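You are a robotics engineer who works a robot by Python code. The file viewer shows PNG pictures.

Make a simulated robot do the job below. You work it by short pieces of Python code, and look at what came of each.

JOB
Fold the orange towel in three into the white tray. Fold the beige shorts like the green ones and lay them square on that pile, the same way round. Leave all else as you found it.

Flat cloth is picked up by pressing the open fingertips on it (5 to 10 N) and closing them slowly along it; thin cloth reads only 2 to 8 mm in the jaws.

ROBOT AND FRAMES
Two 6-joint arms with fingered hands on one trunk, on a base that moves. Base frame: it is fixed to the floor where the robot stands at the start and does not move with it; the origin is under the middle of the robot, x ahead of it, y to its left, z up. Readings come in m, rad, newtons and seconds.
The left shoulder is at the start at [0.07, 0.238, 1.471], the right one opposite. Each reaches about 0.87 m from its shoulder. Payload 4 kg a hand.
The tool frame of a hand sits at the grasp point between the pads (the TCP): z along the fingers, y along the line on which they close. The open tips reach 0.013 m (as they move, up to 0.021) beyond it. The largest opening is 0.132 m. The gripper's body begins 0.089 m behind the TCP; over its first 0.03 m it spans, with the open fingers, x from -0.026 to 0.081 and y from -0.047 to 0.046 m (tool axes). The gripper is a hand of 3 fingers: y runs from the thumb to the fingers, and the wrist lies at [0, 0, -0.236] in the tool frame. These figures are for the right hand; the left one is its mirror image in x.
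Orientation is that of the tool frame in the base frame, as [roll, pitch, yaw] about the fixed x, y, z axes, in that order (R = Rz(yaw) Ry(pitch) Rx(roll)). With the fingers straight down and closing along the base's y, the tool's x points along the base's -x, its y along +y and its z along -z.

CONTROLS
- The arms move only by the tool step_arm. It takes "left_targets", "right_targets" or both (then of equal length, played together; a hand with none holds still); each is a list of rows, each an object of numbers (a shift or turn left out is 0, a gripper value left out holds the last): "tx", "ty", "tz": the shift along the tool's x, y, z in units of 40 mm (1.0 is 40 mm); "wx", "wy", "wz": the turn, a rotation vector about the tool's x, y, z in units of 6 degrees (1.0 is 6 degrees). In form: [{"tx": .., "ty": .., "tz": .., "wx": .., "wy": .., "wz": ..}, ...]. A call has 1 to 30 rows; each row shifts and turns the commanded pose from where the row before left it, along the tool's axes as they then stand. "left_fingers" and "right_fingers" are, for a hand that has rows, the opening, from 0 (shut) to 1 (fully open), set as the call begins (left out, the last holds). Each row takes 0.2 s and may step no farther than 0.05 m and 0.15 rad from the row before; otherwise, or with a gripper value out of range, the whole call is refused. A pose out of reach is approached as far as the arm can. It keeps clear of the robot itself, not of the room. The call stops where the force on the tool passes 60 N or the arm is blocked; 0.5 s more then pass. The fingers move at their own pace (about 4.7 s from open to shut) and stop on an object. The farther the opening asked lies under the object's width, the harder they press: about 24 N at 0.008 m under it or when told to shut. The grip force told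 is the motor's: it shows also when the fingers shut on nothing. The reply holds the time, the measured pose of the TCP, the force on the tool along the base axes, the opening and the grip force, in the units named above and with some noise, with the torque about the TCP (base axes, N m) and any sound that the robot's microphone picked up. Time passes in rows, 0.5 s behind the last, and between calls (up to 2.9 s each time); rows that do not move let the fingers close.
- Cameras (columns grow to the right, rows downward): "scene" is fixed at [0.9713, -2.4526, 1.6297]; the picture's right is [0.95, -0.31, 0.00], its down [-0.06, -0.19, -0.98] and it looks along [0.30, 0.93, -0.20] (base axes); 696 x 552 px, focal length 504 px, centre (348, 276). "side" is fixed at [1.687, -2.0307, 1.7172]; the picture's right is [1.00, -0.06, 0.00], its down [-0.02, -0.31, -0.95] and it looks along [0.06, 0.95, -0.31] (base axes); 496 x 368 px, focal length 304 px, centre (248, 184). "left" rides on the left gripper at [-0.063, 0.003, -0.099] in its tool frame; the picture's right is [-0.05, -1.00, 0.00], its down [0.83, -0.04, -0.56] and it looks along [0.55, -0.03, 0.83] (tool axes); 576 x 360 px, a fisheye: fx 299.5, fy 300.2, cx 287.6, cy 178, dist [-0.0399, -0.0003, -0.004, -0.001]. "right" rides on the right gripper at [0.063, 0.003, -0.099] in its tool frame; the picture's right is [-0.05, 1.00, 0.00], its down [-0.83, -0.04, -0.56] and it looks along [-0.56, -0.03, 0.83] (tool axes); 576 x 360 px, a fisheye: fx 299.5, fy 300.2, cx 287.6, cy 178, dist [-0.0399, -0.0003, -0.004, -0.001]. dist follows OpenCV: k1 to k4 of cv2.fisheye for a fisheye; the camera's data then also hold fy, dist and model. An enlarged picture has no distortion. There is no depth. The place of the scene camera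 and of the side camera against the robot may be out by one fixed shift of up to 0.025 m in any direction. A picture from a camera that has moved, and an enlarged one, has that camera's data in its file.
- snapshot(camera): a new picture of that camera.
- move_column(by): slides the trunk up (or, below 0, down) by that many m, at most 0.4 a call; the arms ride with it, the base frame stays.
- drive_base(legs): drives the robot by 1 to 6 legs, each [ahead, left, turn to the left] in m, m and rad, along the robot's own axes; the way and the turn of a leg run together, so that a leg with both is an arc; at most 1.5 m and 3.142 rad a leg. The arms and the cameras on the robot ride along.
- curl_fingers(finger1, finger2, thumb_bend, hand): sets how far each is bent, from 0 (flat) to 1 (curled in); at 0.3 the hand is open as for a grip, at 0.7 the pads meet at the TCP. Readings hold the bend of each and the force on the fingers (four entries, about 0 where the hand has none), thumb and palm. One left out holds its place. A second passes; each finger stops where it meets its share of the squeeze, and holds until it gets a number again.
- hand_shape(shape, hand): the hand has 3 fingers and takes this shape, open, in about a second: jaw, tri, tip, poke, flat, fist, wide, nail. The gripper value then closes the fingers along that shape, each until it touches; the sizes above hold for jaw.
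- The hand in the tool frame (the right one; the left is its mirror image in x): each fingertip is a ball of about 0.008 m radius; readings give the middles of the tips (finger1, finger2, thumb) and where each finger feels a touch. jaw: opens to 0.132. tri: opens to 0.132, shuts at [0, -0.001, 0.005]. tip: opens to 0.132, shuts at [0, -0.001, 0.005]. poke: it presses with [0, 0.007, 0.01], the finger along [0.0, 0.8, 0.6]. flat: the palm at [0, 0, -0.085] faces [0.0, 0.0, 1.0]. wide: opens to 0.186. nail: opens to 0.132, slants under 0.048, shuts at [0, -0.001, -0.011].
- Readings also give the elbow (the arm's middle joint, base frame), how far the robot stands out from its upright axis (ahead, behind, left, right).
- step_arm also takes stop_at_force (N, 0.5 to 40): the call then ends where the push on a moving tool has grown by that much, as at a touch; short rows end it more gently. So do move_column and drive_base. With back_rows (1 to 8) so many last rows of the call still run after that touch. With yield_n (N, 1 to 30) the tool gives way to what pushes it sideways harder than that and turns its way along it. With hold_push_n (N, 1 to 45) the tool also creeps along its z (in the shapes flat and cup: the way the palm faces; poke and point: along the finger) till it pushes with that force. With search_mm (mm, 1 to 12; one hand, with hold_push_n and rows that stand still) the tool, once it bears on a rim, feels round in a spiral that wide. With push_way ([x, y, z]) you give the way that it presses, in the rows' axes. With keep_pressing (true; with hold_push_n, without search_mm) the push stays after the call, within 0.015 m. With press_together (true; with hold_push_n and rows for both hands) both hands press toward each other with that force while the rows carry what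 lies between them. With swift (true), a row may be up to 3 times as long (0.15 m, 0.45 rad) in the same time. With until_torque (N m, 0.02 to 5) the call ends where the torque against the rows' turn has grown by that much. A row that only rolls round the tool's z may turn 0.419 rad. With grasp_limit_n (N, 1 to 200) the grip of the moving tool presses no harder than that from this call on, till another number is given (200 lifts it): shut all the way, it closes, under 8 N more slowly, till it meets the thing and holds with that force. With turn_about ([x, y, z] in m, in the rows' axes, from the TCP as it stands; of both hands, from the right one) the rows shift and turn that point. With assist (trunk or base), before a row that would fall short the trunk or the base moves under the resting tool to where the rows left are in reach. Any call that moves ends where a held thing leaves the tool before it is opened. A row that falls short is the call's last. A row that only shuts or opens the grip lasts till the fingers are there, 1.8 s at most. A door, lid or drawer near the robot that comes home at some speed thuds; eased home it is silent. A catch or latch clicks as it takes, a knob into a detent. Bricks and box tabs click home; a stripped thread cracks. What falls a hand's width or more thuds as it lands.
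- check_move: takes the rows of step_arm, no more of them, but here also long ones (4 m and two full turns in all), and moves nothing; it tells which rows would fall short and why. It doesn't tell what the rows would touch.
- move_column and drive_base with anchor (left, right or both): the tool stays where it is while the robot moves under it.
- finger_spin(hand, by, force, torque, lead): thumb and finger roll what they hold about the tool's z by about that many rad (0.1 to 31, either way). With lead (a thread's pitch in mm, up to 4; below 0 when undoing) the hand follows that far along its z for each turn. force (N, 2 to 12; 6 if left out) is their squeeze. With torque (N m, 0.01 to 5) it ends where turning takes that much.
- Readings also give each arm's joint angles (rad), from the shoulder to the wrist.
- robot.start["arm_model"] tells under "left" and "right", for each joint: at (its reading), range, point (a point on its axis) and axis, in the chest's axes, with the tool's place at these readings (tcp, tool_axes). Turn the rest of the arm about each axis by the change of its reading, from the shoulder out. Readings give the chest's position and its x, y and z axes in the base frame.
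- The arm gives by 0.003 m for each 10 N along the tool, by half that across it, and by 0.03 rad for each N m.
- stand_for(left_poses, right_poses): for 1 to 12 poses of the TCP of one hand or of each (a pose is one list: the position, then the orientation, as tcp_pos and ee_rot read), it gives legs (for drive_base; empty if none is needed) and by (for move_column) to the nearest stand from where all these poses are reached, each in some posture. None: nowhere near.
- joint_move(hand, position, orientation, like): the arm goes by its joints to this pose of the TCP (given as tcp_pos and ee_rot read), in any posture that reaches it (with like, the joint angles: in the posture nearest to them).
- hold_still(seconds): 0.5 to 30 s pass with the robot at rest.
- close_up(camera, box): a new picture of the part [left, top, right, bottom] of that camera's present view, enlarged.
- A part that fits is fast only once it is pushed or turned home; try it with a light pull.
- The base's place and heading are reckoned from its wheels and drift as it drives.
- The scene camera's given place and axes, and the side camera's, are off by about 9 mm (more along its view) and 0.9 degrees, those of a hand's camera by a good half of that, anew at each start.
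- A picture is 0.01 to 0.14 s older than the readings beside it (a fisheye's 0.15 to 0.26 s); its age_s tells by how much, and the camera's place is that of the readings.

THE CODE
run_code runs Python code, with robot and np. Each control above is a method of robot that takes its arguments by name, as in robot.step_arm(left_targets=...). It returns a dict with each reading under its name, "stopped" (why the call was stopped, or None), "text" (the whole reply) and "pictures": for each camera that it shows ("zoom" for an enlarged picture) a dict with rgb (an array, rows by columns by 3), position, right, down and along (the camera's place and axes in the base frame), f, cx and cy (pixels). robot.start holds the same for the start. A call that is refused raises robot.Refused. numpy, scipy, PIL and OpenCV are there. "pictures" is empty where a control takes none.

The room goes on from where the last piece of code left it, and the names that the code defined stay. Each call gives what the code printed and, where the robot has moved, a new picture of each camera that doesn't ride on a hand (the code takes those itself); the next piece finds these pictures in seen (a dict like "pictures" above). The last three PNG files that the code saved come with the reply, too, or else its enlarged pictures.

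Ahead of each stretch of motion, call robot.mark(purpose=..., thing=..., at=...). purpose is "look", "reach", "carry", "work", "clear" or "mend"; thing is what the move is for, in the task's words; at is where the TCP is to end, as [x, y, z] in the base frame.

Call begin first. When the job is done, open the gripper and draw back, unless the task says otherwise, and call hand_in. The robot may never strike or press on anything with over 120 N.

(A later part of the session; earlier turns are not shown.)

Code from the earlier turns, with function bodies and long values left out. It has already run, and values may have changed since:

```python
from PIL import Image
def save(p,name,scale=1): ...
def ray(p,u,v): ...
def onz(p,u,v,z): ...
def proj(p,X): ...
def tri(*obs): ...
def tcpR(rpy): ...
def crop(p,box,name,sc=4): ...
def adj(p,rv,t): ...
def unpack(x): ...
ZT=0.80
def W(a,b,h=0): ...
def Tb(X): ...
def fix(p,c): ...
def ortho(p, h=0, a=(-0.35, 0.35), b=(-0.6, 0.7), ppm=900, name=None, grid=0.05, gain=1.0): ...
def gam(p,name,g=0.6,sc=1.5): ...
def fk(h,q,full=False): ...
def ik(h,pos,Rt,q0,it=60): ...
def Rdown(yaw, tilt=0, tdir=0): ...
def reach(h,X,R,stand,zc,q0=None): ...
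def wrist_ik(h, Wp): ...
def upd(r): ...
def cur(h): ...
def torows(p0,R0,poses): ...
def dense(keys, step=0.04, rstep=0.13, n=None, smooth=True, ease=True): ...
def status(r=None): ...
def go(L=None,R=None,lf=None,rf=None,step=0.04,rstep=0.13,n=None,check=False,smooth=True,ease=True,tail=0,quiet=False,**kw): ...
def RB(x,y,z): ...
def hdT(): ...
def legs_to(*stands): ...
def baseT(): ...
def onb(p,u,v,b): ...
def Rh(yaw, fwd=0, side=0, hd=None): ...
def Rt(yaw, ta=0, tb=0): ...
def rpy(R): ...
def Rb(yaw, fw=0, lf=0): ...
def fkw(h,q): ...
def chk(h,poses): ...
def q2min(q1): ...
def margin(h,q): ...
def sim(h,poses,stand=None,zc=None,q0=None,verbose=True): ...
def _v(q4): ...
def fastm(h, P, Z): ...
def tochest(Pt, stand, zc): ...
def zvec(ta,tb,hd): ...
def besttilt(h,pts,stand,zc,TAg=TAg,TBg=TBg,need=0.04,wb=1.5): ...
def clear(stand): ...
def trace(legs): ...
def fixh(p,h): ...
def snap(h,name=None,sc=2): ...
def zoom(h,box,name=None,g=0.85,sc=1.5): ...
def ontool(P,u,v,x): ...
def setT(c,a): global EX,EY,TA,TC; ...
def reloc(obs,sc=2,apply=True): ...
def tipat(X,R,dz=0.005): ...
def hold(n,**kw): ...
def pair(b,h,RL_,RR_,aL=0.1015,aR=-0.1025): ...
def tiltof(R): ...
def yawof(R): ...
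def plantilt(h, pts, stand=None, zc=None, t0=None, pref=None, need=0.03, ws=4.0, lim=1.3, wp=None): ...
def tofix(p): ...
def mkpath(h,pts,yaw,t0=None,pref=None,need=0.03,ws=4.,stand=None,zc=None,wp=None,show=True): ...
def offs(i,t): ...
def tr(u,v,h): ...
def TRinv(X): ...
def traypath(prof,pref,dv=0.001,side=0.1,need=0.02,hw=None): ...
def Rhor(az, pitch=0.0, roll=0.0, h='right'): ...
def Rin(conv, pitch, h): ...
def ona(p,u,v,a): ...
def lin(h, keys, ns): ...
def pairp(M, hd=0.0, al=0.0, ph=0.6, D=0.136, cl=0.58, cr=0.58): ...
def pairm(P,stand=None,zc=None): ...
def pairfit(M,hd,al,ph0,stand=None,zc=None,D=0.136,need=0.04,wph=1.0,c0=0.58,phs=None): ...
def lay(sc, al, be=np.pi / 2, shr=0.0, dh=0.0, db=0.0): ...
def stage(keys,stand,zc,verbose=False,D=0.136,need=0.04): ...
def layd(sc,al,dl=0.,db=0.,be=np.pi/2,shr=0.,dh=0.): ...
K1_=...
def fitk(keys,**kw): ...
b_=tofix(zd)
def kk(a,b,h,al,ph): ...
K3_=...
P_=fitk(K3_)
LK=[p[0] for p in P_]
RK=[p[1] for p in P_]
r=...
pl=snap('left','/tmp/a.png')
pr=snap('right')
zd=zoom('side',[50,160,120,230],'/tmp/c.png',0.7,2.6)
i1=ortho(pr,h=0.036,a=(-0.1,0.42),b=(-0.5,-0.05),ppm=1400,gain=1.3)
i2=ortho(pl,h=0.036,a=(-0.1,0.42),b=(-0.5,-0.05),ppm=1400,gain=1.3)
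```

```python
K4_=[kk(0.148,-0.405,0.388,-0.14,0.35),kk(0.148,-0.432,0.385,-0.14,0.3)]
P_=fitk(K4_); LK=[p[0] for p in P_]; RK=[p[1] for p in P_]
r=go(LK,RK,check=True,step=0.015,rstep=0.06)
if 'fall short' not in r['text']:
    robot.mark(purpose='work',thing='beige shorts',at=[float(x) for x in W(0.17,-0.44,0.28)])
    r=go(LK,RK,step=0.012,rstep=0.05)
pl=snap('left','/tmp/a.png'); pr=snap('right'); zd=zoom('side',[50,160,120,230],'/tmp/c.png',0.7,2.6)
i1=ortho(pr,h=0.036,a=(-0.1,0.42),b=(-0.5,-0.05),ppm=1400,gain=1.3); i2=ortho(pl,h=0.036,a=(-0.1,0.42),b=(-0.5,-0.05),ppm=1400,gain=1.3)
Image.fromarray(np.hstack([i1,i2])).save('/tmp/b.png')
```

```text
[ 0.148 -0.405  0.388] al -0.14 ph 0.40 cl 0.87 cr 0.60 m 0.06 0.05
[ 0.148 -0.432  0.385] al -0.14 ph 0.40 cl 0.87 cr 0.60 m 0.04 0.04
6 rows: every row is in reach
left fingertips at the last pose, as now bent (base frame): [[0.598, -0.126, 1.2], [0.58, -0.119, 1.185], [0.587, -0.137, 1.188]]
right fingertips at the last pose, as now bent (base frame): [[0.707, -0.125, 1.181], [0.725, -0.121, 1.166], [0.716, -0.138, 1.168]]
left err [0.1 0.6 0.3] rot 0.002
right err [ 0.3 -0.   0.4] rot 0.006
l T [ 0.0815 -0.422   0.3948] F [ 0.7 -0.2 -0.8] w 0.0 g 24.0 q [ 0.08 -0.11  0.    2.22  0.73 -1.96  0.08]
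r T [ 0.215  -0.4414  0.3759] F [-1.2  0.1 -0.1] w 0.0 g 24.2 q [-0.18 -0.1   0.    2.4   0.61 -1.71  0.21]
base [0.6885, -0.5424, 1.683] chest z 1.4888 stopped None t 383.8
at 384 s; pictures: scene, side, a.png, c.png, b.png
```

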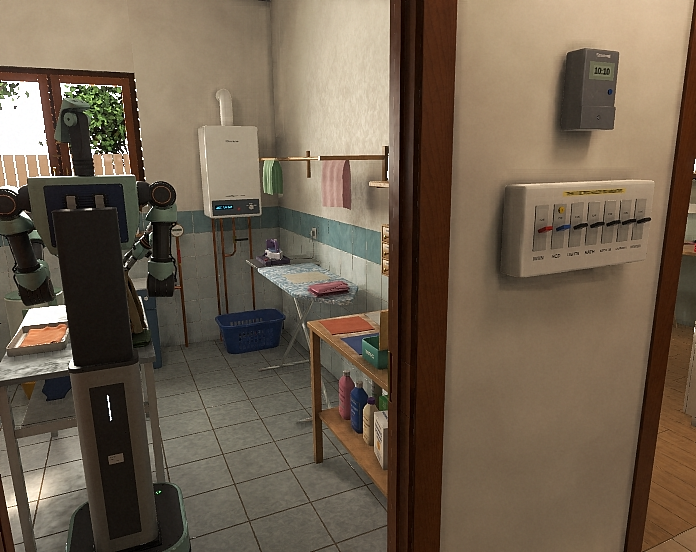

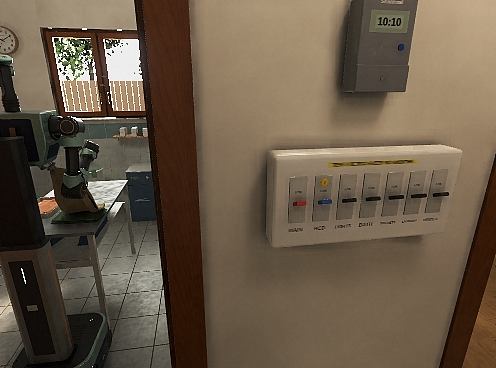

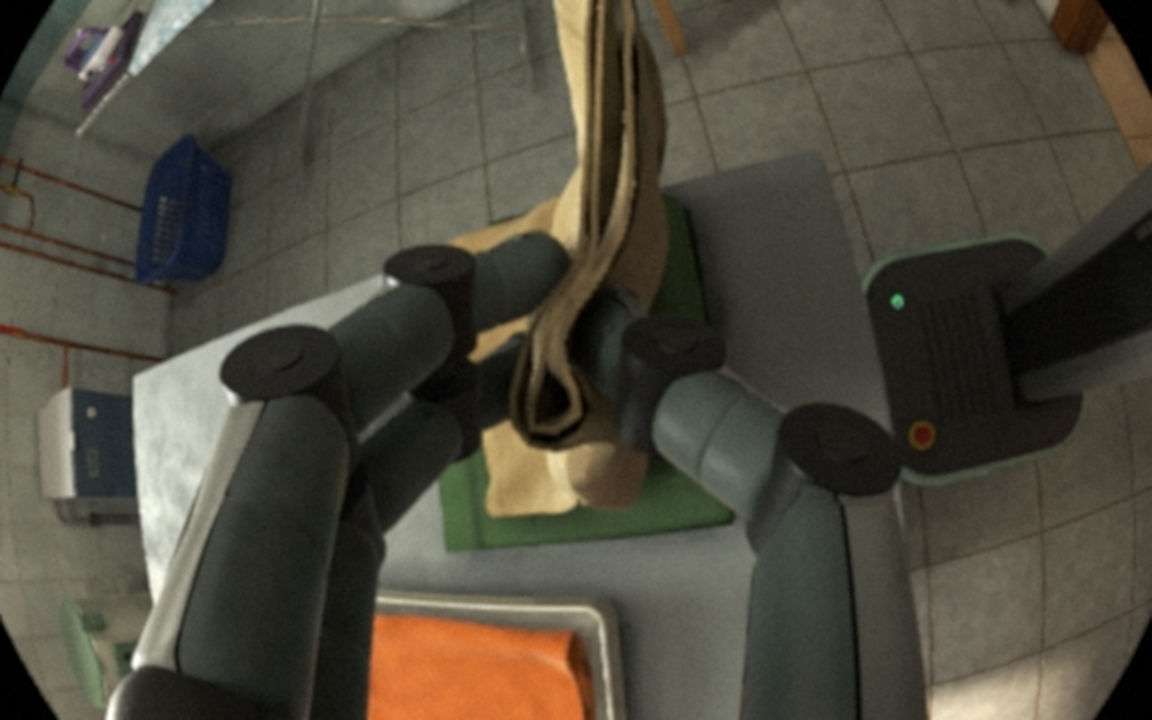

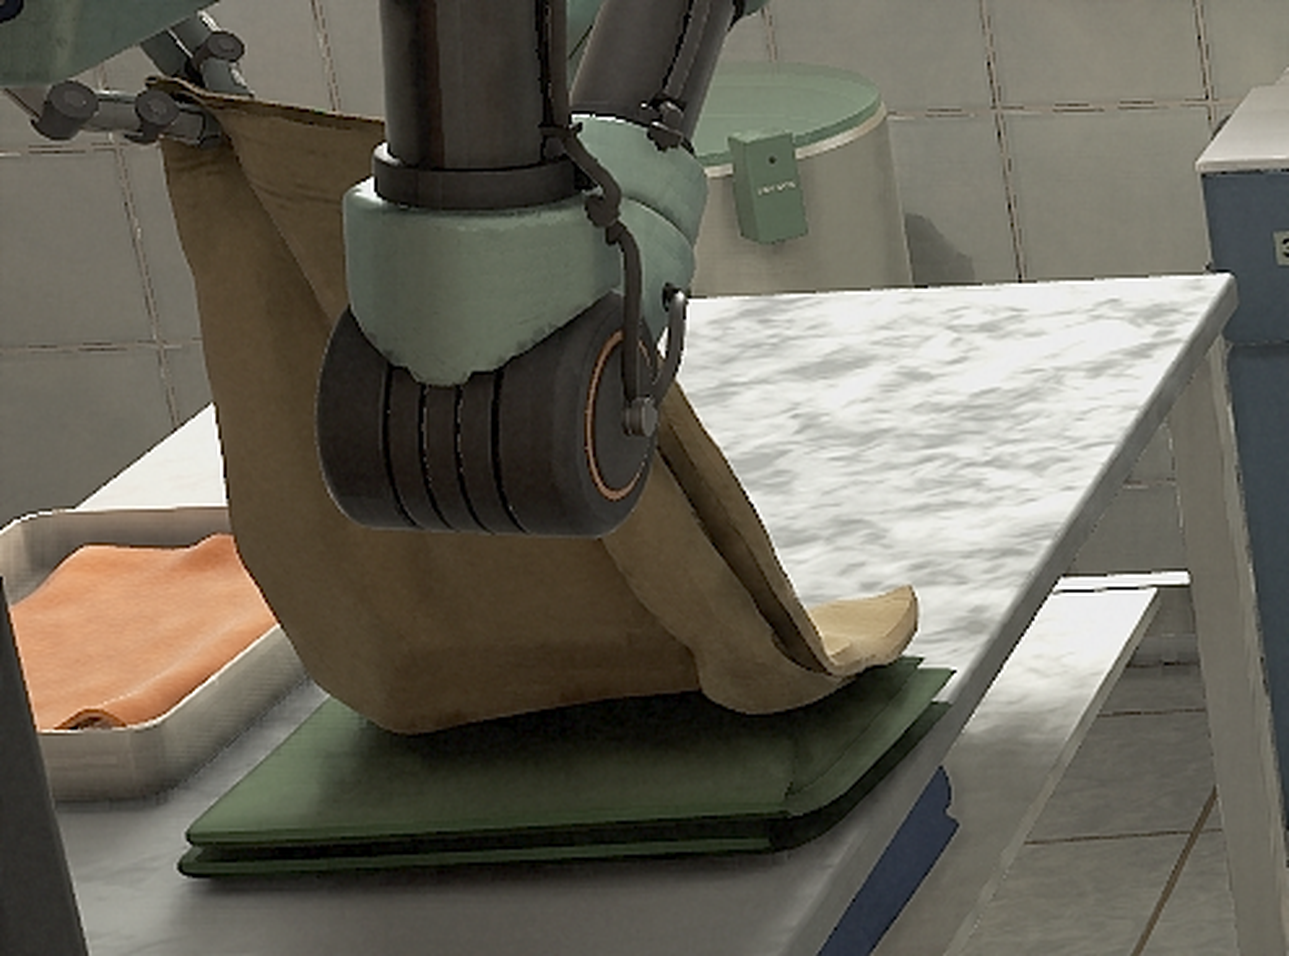

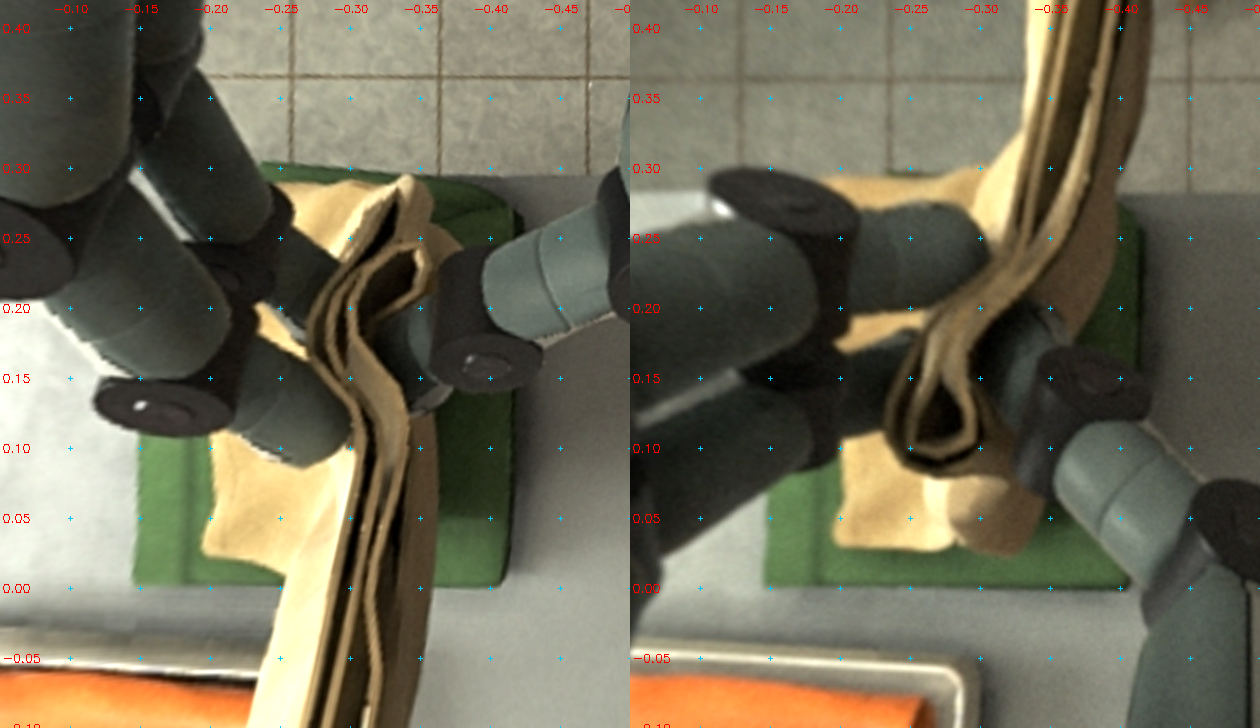

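```python
print(status())
```

```text
l T [ 0.0815 -0.422   0.3948] F [ 0.7 -0.2 -0.8] w 0.0 g 24.0 q [ 0.08 -0.11  0.    2.22  0.73 -1.96  0.08]
r T [ 0.215  -0.4414  0.3759] F [-1.2  0.1 -0.1] w 0.0 g 24.2 q [-0.18 -0.1   0.    2.4   0.61 -1.71  0.21]
base [0.6885, -0.5424, 1.683] chest z 1.4888 stopped None t 383.8
None
at 384 s; pictures: none, as the robot has not moved
```

```python
p=zoom('side',[30,130,150,250],'a.png',0.8,1.2)
pl=snap('left','l.png'); pr=snap('right','r.png')
P_=fitk([kk(0.125,-0.438,0.33,-0.10,0.3),kk(0.098,-0.435,0.28,-0.05,0.3)])
r=go([p[0] for p in P_],[p[1] for p in P_],check=True)
for be in (np.pi/2,1.2,0.9,0.6,0.3,0.1): print(be,np.round(lay(0.27,0,be)[0],3))
```

```text
[ 0.125 -0.438  0.33 ] al -0.1 ph 0.30 cl 0.72 cr 0.72 m 0.05 0.06
[ 0.098 -0.435  0.28 ] al -0.05 ph 0.30 cl 0.57 cr 0.87 m 0.08 0.05
5 rows: every row is in reach
left fingertips at the last pose, as now bent (base frame): [[0.548, -0.14, 1.086], [0.527, -0.138, 1.074], [0.538, -0.154, 1.076]]
right fingertips at the last pose, as now bent (base frame): [[0.659, -0.131, 1.084], [0.673, -0.125, 1.065], [0.668, -0.143, 1.07]]
1.5707963267948966 [ 0.091 -0.433  0.281]
1.2 [ 0.091 -0.523  0.264]
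0.9 [ 0.091 -0.587  0.227]
0.6 [ 0.091 -0.637  0.173]
0.3 [ 0.091 -0.669  0.107]
0.1 [ 0.091 -0.679  0.059]
at 384 s; pictures: scene, side, a.png, l.png, r.png
```

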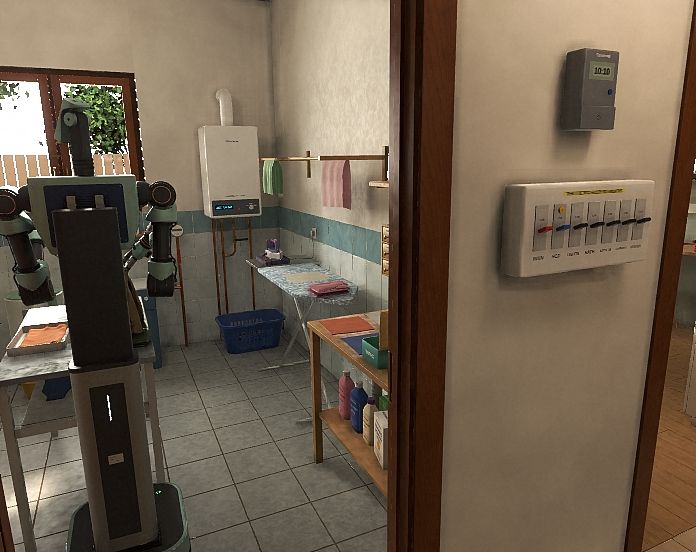

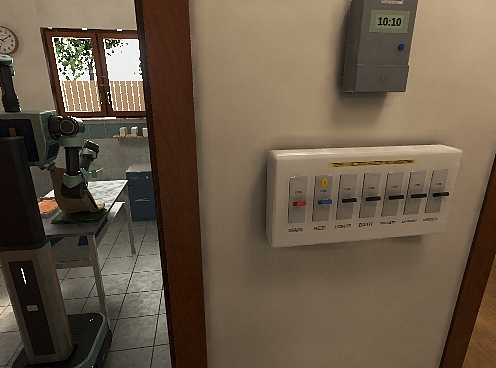

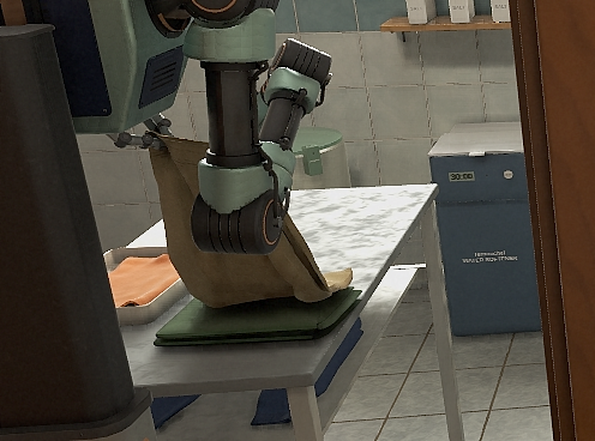

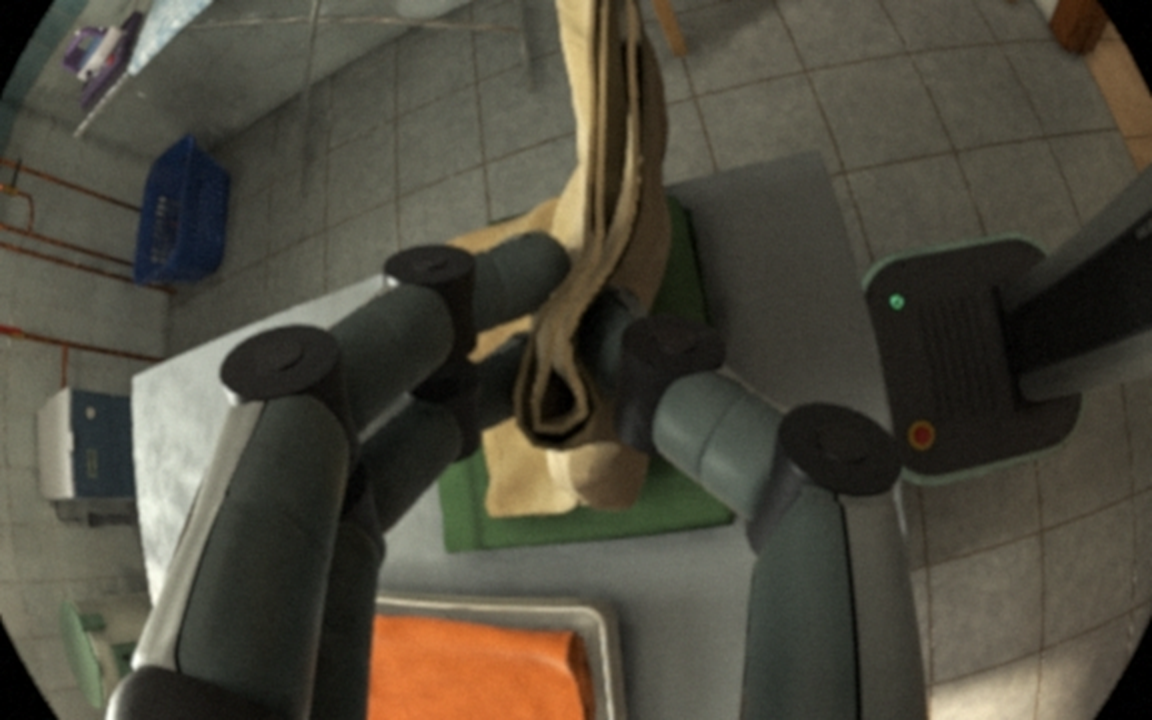

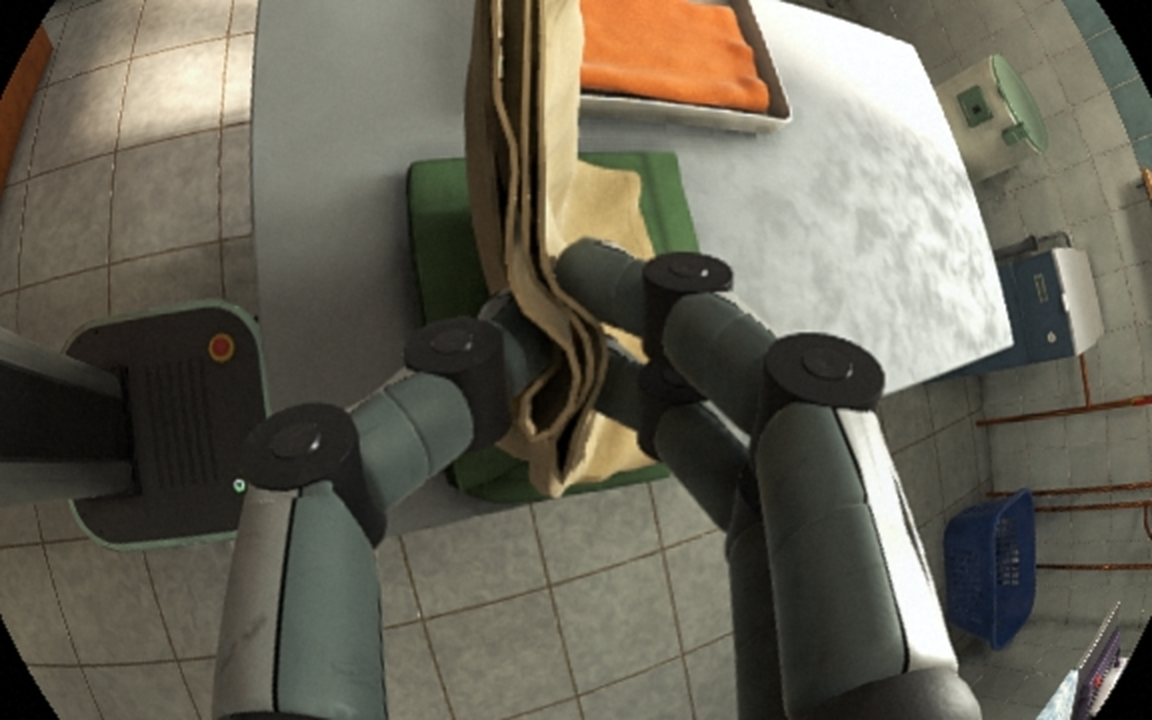

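```python
robot.mark(purpose='work',thing='beige shorts',at=[float(x) for x in P_[-1][0][0]])
r=go([p[0] for p in P_],[p[1] for p in P_],step=0.02)
p=zoom('side',[50,160,120,230],'a.png',0.8,1.5)
pl=snap('left','l.png'); pr=snap('right','r.png')
```

```text
left err [-0.4 -0.7 -0.8] rot 0.002
right err [-0.1  0.5  0.1] rot 0.009
l T [ 0.0296 -0.4322  0.2826] F [ 0.9 -0.2  0. ] w 0.0 g 23.9 q [-0.13 -0.07  0.    2.16  0.47 -1.74  0.01]
r T [ 0.1658 -0.4379  0.2767] F [-1.4 -0.1 -0.1] w 0.0 g 24.1 q [-0.18 -0.1   0.    1.99  0.82 -1.53 -0.05]
base [0.6885, -0.5424, 1.683] chest z 1.4888 stopped None t 386.1
at 386 s; pictures: scene, side, a.png, l.png, r.png
```

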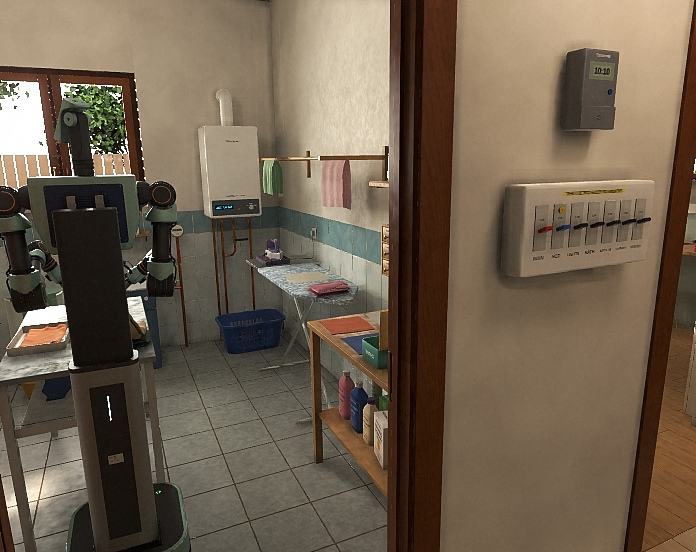

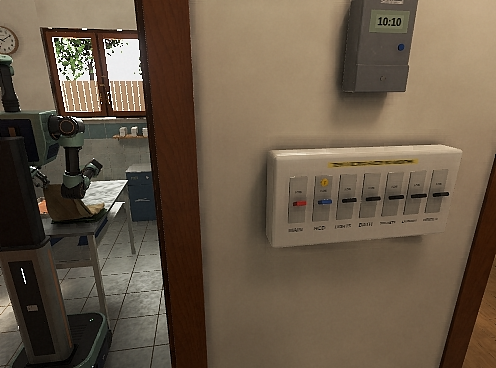

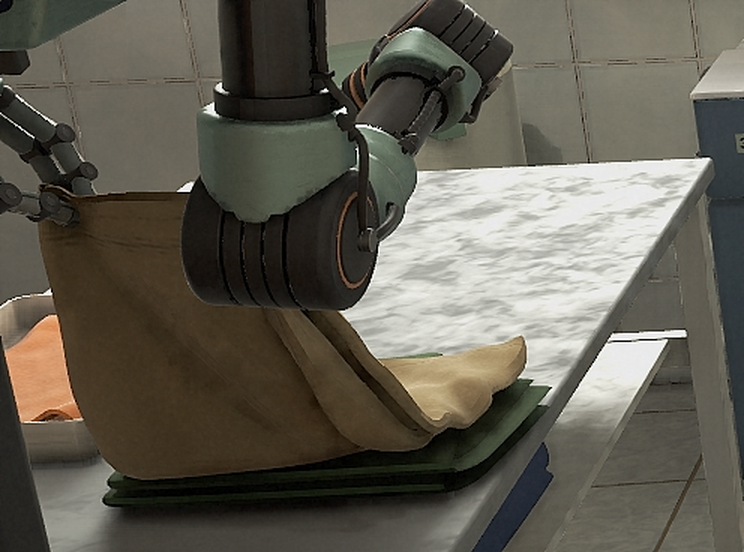

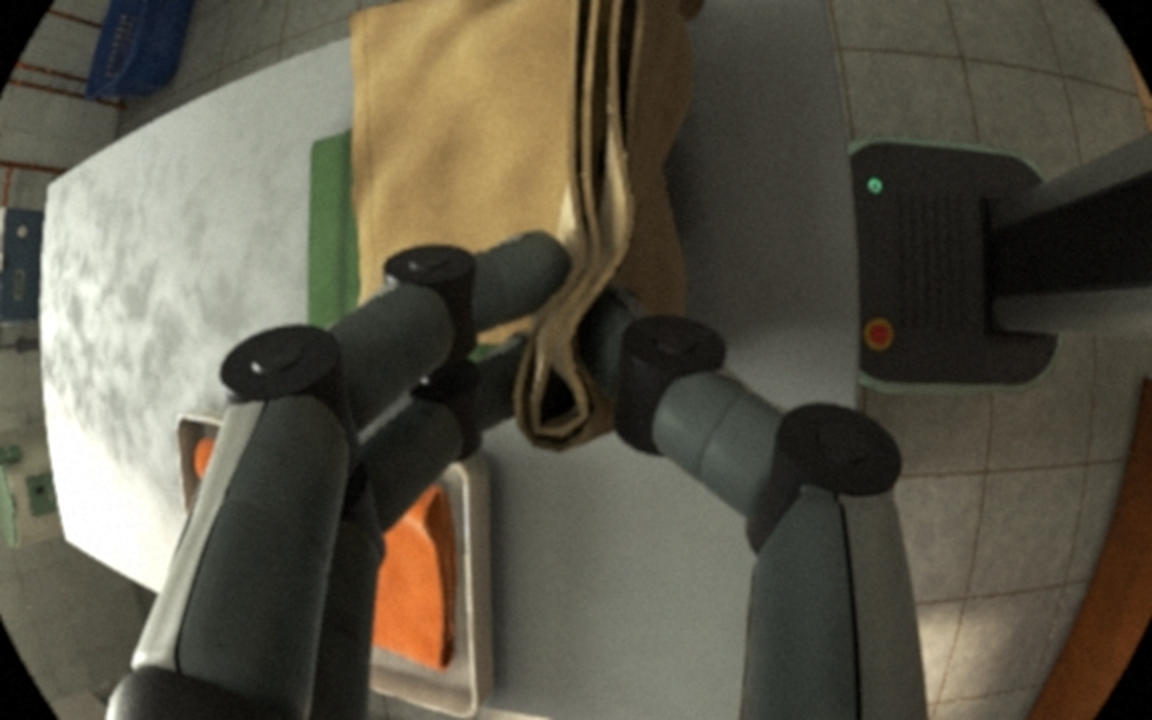

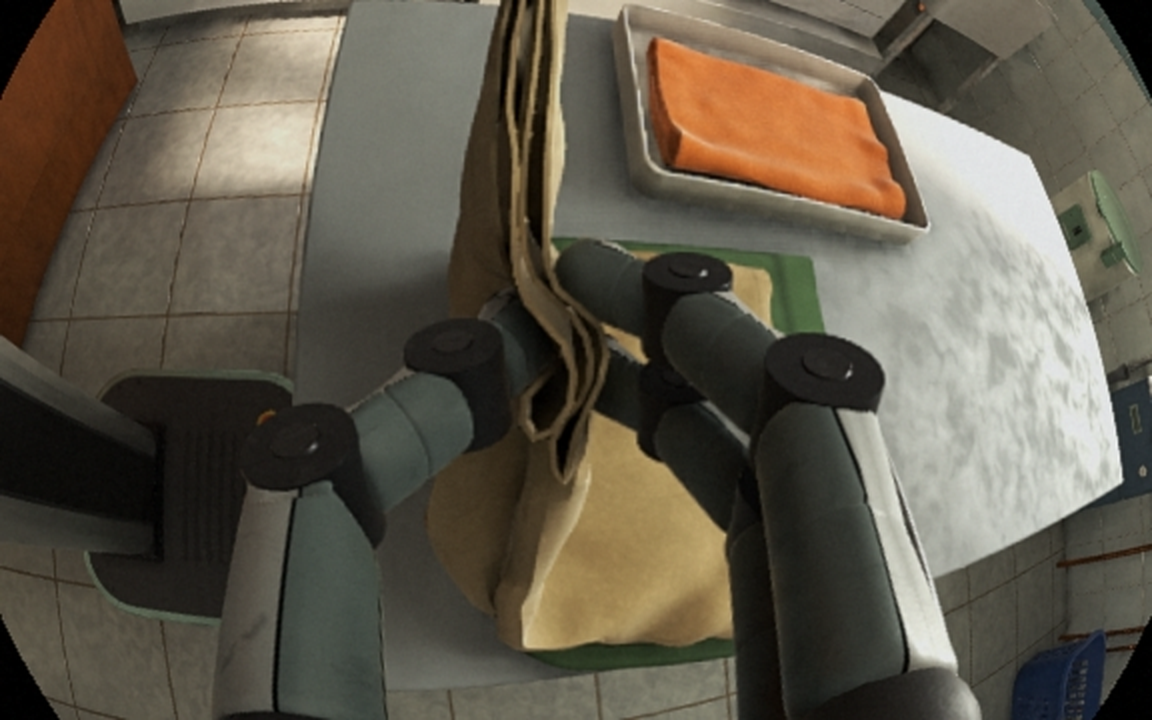

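```python
i1=ortho(pl,0.036,(-0.08,0.36),(-0.56,-0.08),1400,None)
i2=ortho(pr,0.036,(-0.08,0.36),(-0.56,-0.08),1400,None)
Image.fromarray(np.hstack([i1,i2])).save('o.png')
for be in (np.pi/2,1.9,2.2,2.5,2.8,3.0): print(be,np.round(lay(0.27,0,be)[0],3))
```

```text
1.5707963267948966 [ 0.091 -0.433  0.281]
1.9 [ 0.091 -0.353  0.268]
2.2 [ 0.091 -0.288  0.234]
2.5 [ 0.091 -0.235  0.182]
2.8 [ 0.091 -0.2    0.117]
3.0 [ 0.091 -0.188  0.069]
at 386 s; pictures: o.png
```

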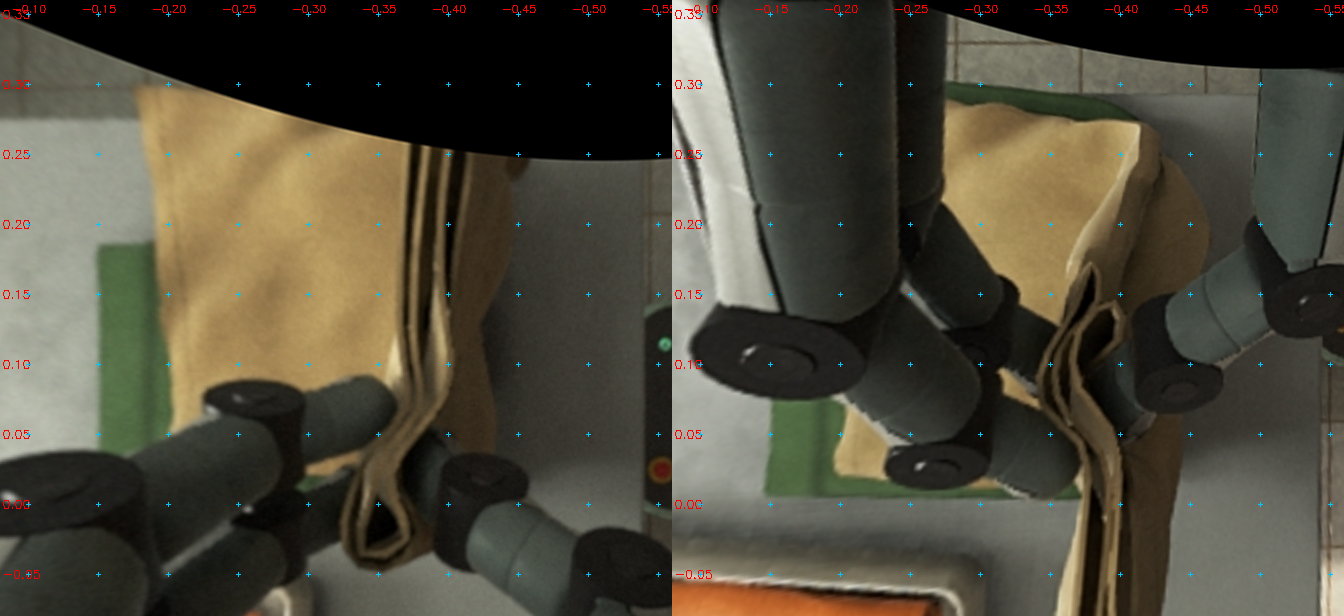

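```python
for zc in (1.489,1.42,1.36,1.31):
    print('zc',zc)
    try:
        fitk([kk(0.098,-0.435,0.28,-0.05,0.3),kk(0.095,-0.37,0.268,0,0.2),kk(0.092,-0.30,0.238,0,0.1),kk(0.091,-0.215,0.165,0,0.),kk(0.091,-0.168,0.065,0,0.1)],zc=zc)
    except Exception as e: print(e)
    print('now',pairm([cur('left'),cur('right')],None,zc))
```

```text
zc 1.489
[ 0.098 -0.435  0.28 ] al -0.05 ph 0.30 cl 0.57 cr 0.87 m 0.08 0.05
[ 0.095 -0.37   0.268] al 0 ph 0.20 cl 0.57 cr 0.87 m 0.15 0.05
[ 0.092 -0.3    0.238] al 0 ph 0.00 cl 0.57 cr 0.72 m 0.17 0.04
[ 0.091 -0.215  0.165] al 0 ph 0.20 cl 0.57 cr 0.45 m 0.08 0.04
[ 0.091 -0.168  0.065] al 0 ph 0.40 cl 0.33 cr 0.30 m -0.13 -0.21
now [0.08, 0.04]
zc 1.42
[ 0.098 -0.435  0.28 ] al -0.05 ph 0.30 cl 0.57 cr 0.90 m 0.04 0.05
[ 0.095 -0.37   0.268] al 0 ph 0.20 cl 0.57 cr 0.90 m 0.10 0.04
[ 0.092 -0.3    0.238] al 0 ph 0.05 cl 0.57 cr 0.78 m 0.14 0.04
[ 0.091 -0.215  0.165] al 0 ph 0.05 cl 0.57 cr 0.57 m 0.12 0.05
[ 0.091 -0.168  0.065] al 0 ph 0.40 cl 0.30 cr 0.36 m 0.04 -0.06
now [0.04, 0.01]
zc 1.36
[ 0.098 -0.435  0.28 ] al -0.05 ph 0.35 cl 0.69 cr 0.93 m 0.06 0.05
[ 0.095 -0.37   0.268] al 0 ph 0.25 cl 0.63 cr 0.93 m 0.05 0.05
[ 0.092 -0.3    0.238] al 0 ph 0.05 cl 0.63 cr 0.75 m 0.05 0.04
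[ 0.091 -0.215  0.165] al 0 ph -0.00 cl 0.57 cr 0.57 m 0.17 0.10
[ 0.091 -0.168  0.065] al 0 ph 0.40 cl 0.57 cr 0.51 m 0.09 0.04
now [-0.16, -0.02]
zc 1.31
[ 0.098 -0.435  0.28 ] al -0.05 ph 0.30 cl 0.78 cr 0.93 m 0.06 0.04
[ 0.095 -0.37   0.268] al 0 ph 0.25 cl 0.72 cr 0.93 m 0.05 0.04
[ 0.092 -0.3    0.238] al 0 ph 0.10 cl 0.72 cr 0.75 m 0.05 0.04
[ 0.091 -0.215  0.165] al 0 ph -0.00 cl 0.57 cr 0.57 m 0.19 0.13
[ 0.091 -0.168  0.065] al 0 ph 0.25 cl 0.57 cr 0.51 m 0.10 0.04
now [-0.31, -0.04]
at 386 s; pictures: none, as the robot has not moved
```

```python
for M in [(0.092,-0.28,0.195),(0.092,-0.26,0.175)]:
  for ph in (0.,0.1,0.2,0.3):
    for c in (0.57,0.66,0.75):
        P=pairp(M,np.pi/2,0,ph,0.136,c,c)
        print(M,ph,c,[pairm(P,None,z) for z in (1.489,1.40,1.30)])
```

```text
(0.092, -0.28, 0.195) 0.0 0.57 [[0.2, 0.04], [0.2, 0.01], [-0.02, 0.02]]
(0.092, -0.28, 0.195) 0.0 0.66 [[0.22, 0.08], [0.24, 0.05], [0.03, 0.05]]
(0.092, -0.28, 0.195) 0.0 0.75 [[0.18, 0.12], [0.27, 0.09], [0.09, 0.1]]
(0.092, -0.28, 0.195) 0.1 0.57 [[0.17, -0.01], [0.18, -0.04], [0.03, -0.01]]
(0.092, -0.28, 0.195) 0.1 0.66 [[0.21, 0.03], [0.22, 0.01], [0.09, 0.03]]
(0.092, -0.28, 0.195) 0.1 0.75 [[0.24, 0.07], [0.26, 0.05], [0.15, 0.07]]
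(0.092, -0.28, 0.195) 0.2 0.57 [[0.17, -0.05], [0.17, -0.08], [0.09, -0.06]]
(0.092, -0.28, 0.195) 0.2 0.66 [[0.2, -0.01], [0.22, -0.03], [0.15, -0.01]]
(0.092, -0.28, 0.195) 0.2 0.75 [[0.24, 0.03], [0.26, 0.01], [0.21, 0.03]]
(0.092, -0.28, 0.195) 0.3 0.57 [[0.16, -0.06], [0.17, -0.1], [0.16, -0.12]]
(0.092, -0.28, 0.195) 0.3 0.66 [[0.21, -0.01], [0.22, -0.05], [0.21, -0.06]]
(0.092, -0.28, 0.195) 0.3 0.75 [[0.24, 0.03], [0.26, -0.0], [0.27, -0.0]]
(0.092, -0.26, 0.175) 0.0 0.57 [[0.13, 0.06], [0.24, 0.06], [0.05, 0.06]]
(0.092, -0.26, 0.175) 0.0 0.66 [[0.11, 0.05], [0.28, 0.1], [0.1, 0.09]]
(0.092, -0.26, 0.175) 0.0 0.75 [[0.07, 0.02], [0.25, 0.13], [0.15, 0.13]]
(0.092, -0.26, 0.175) 0.1 0.57 [[0.2, 0.06], [0.21, 0.02], [0.1, 0.02]]
(0.092, -0.26, 0.175) 0.1 0.66 [[0.17, 0.1], [0.25, 0.06], [0.15, 0.07]]
(0.092, -0.26, 0.175) 0.1 0.75 [[0.13, 0.08], [0.28, 0.09], [0.2, 0.1]]
(0.092, -0.26, 0.175) 0.2 0.57 [[0.17, 0.01], [0.18, -0.03], [0.16, -0.02]]
(0.092, -0.26, 0.175) 0.2 0.66 [[0.21, 0.05], [0.22, 0.01], [0.21, 0.02]]
(0.092, -0.26, 0.175) 0.2 0.75 [[0.18, 0.1], [0.26, 0.06], [0.26, 0.07]]
(0.092, -0.26, 0.175) 0.3 0.57 [[0.16, -0.04], [0.17, -0.08], [0.2, -0.07]]
(0.092, -0.26, 0.175) 0.3 0.66 [[0.2, 0.01], [0.21, -0.03], [0.25, -0.02]]
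(0.092, -0.26, 0.175) 0.3 0.75 [[0.22, 0.06], [0.25, 0.02], [0.29, 0.03]]
at 386 s; pictures: none, as the robot has not moved
```

```python
P1=pairp((0.094,-0.355,0.25),np.pi/2,0,0.15,0.136,0.6,0.84)
P2=pairp((0.092,-0.275,0.188),np.pi/2,0,0.05,0.136,0.66,0.72)
r=go([P1[0],P2[0]],[P1[1],P2[1]],check=True)
if 'fall short' not in r['text']:
    robot.mark(purpose='work',thing='beige shorts',at=[float(x) for x in P2[0][0]])
    r=go([P1[0],P2[0]],[P1[1],P2[1]],step=0.02)
    p=zoom('side',[50,160,120,230],'a.png',0.8,1.5)
    pl=snap('left','l.png'); pr=snap('right','r.png')
```

```text
6 rows: every row is in reach
left fingertips at the last pose, as now bent (base frame): [[0.52, 0.016, 0.992], [0.502, 0.014, 0.976], [0.512, 0.0, 0.985]]
right fingertips at the last pose, as now bent (base frame): [[0.628, 0.031, 0.992], [0.646, 0.033, 0.976], [0.64, 0.017, 0.984]]
left err [ 0.6  1.4 -0.4] rot 0.003
right err [-0.6  0.1 -0.3] rot 0.007
l T [ 0.0248 -0.2737  0.1876] F [-0.1 -0.4  0.1] w 0.0 g 23.8 q [ 0.46  0.05  0.    1.08  0.7  -1.51 -0.05]
r T [ 0.1594 -0.2749  0.1877] F [-0.3 -0.1  0.1] w 0.0 g 24.4 q [ 0.52 -0.12  0.    0.95  0.62 -1.43 -0.07]
base [0.6885, -0.5424, 1.683] chest z 1.4888 stopped None t 389.7
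at 390 s; pictures: scene, side, a.png, l.png, r.png
```

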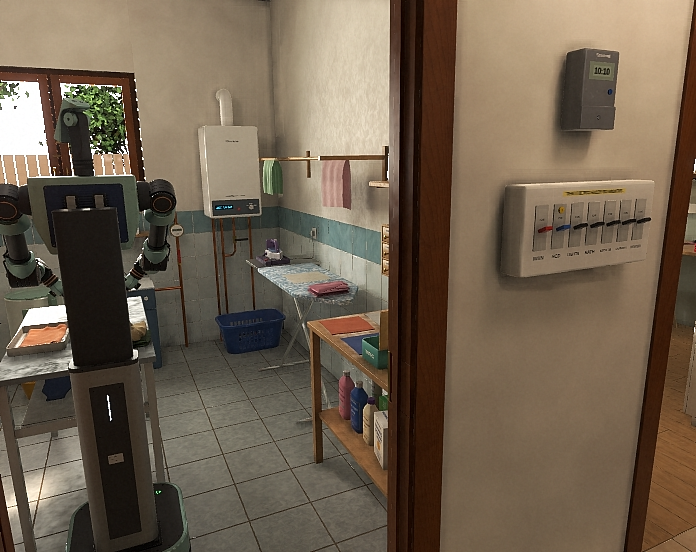

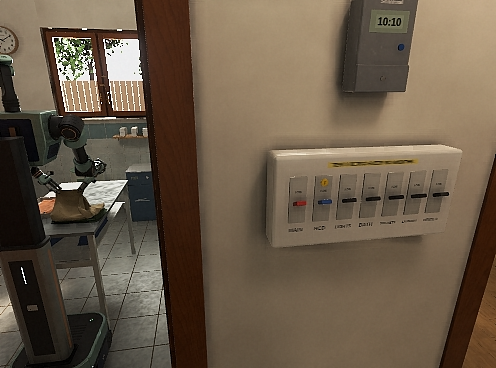

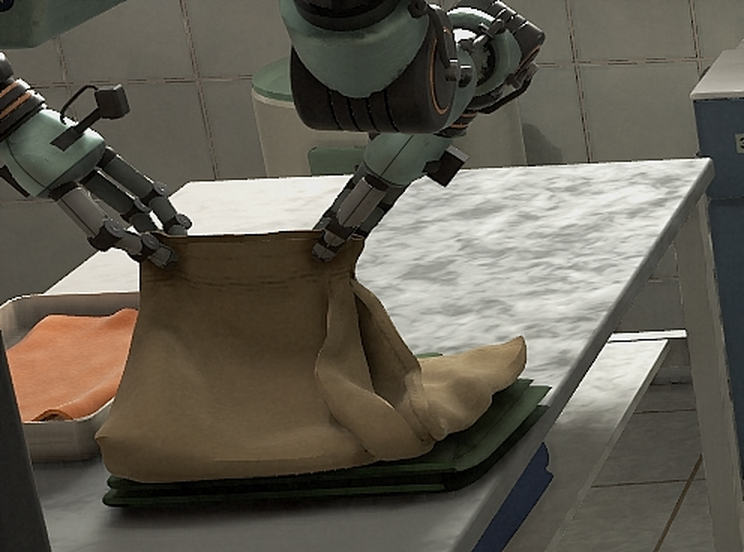

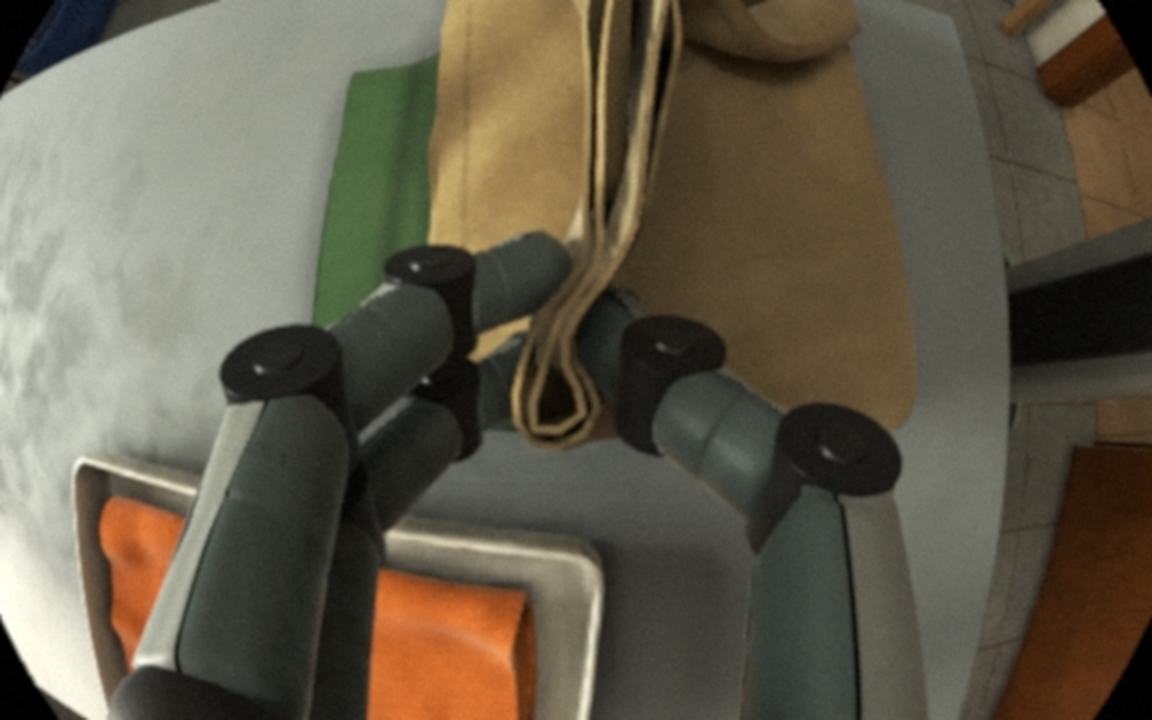

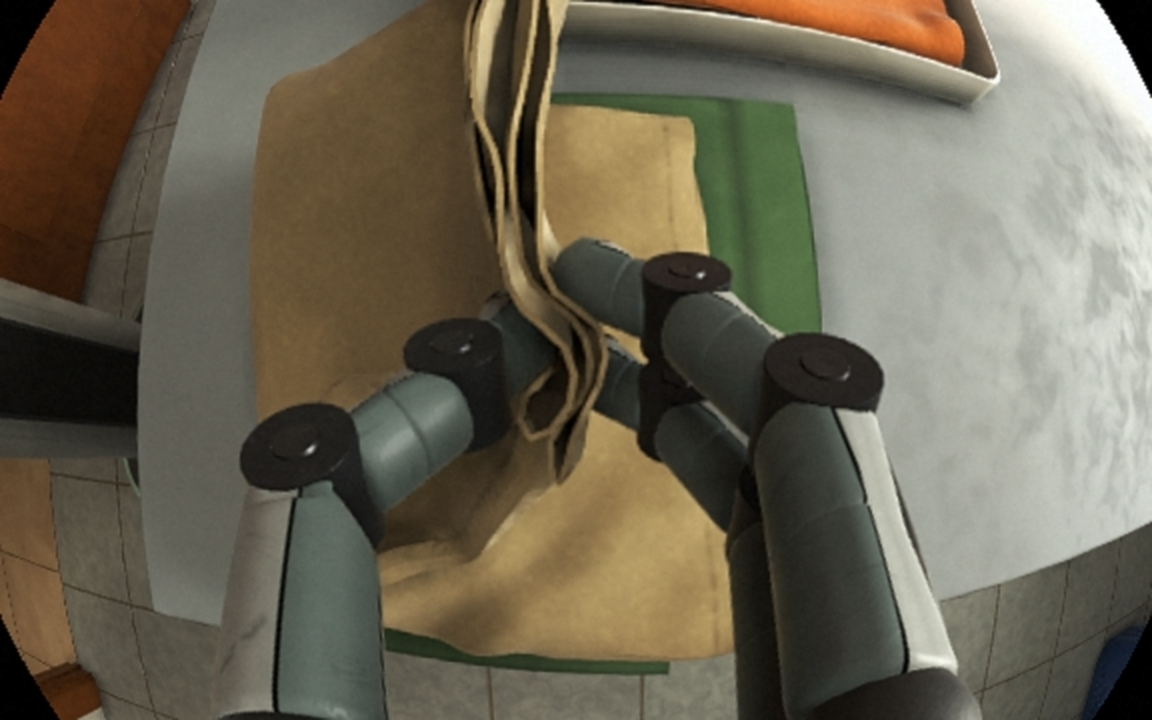

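```python
i1=ortho(pl,0.05,(-0.08,0.36),(-0.56,-0.08),1400,None,gain=1.3)
i2=ortho(pr,0.05,(-0.08,0.36),(-0.56,-0.08),1400,None,gain=1.3)
Image.fromarray(np.hstack([i1,i2])).save('o.png')
p=zoom('side',[72,187,108,225],'a.png',0.7,2)
```

```text
at 390 s; pictures: o.png, a.png
```

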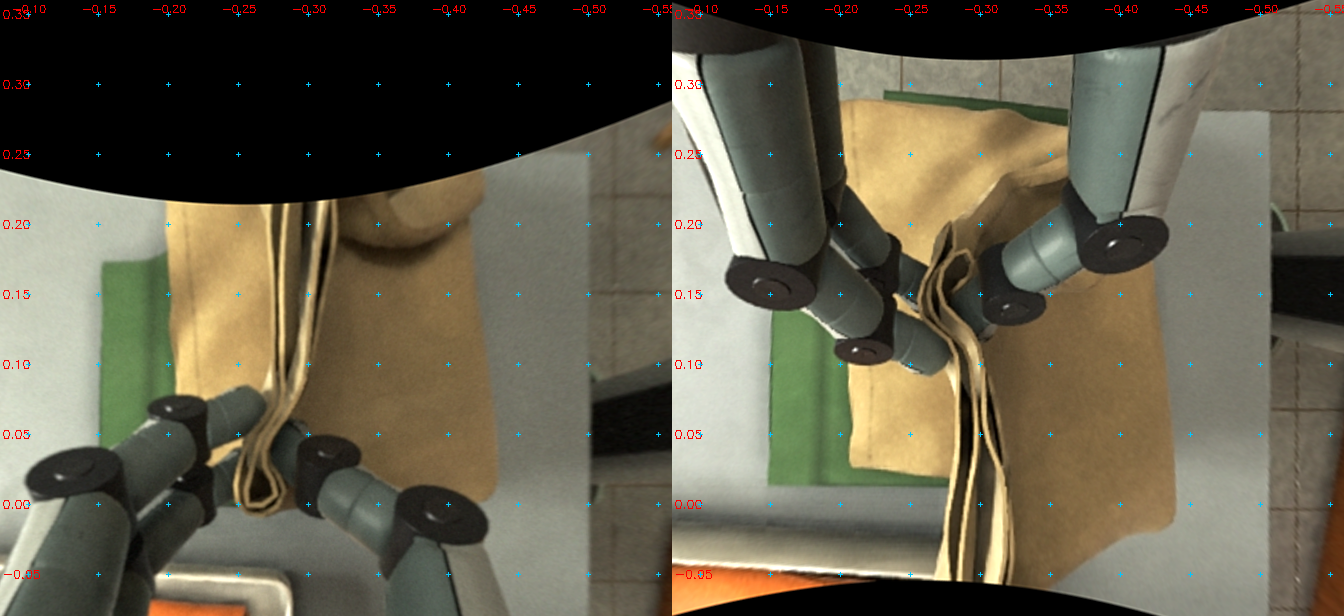

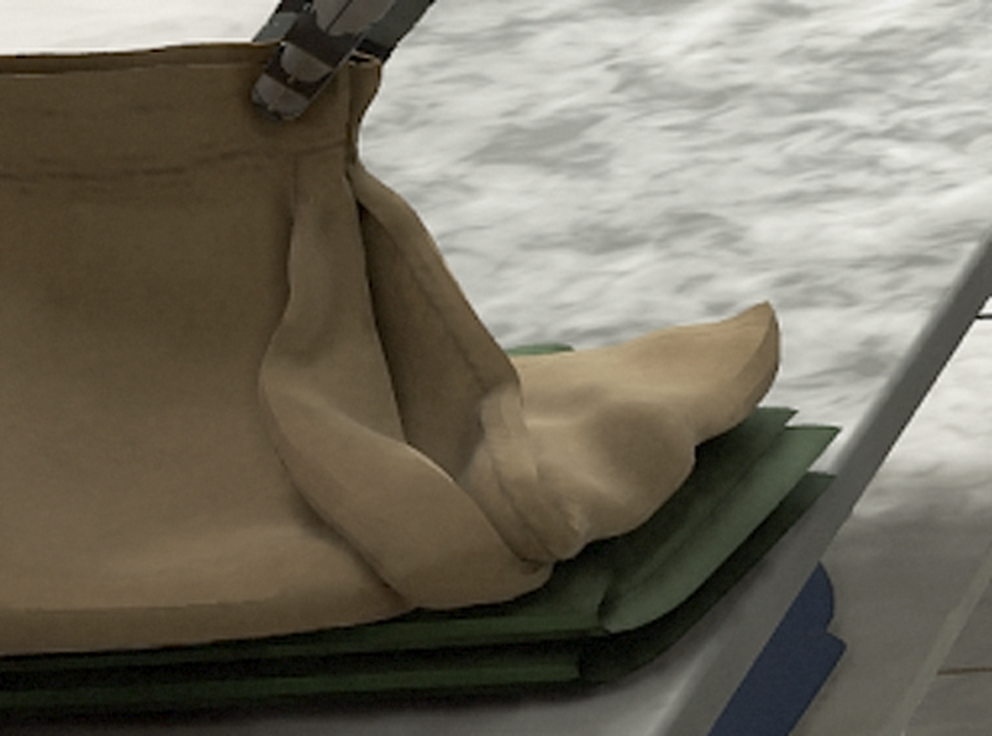

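```python
P3=pairp((0.091,-0.212,0.125),np.pi/2,0,0.05,0.136,0.6,0.6)
P4=pairp((0.091,-0.163,0.066),np.pi/2,0,0.1,0.136,0.55,0.55)
for z in (1.32,1.30,1.28,1.26,1.24): print(z,pairm([cur('left'),cur('right')],None,z),pairm(P3,None,z),pairm(P4,None,z),[pairm(pairp((0.091,-0.163,0.066),np.pi/2,0,ph,0.136,0.55,0.55),None,z) for ph in (-0.2,-0.1,0)],pairm(pairp((0.091,-0.12,0.07),np.pi/2,0,0.2,0.136,0.55,0.55),None,z))
```

```text
1.32 [0.12, 0.08] [0.19, 0.12] [-0.03, -0.1] [[-0.26, -0.33], [-0.18, -0.25], [-0.1, -0.17]] [-0.11, -0.19]
1.3 [0.08, 0.08] [0.22, 0.13] [0.0, -0.07] [[-0.23, -0.3], [-0.15, -0.22], [-0.07, -0.15]] [-0.08, -0.16]
1.28 [0.04, 0.09] [0.24, 0.13] [0.03, -0.05] [[-0.2, -0.28], [-0.12, -0.2], [-0.04, -0.12]] [-0.06, -0.13]
1.26 [0.01, 0.05] [0.2, 0.13] [0.06, -0.02] [[-0.18, -0.25], [-0.1, -0.17], [-0.02, -0.1]] [-0.03, -0.11]
1.24 [-0.03, 0.02] [0.16, 0.13] [0.08, 0.0] [[-0.16, -0.23], [-0.08, -0.15], [0.0, -0.07]] [-0.01, -0.08]
at 390 s; pictures: none, as the robot has not moved
```

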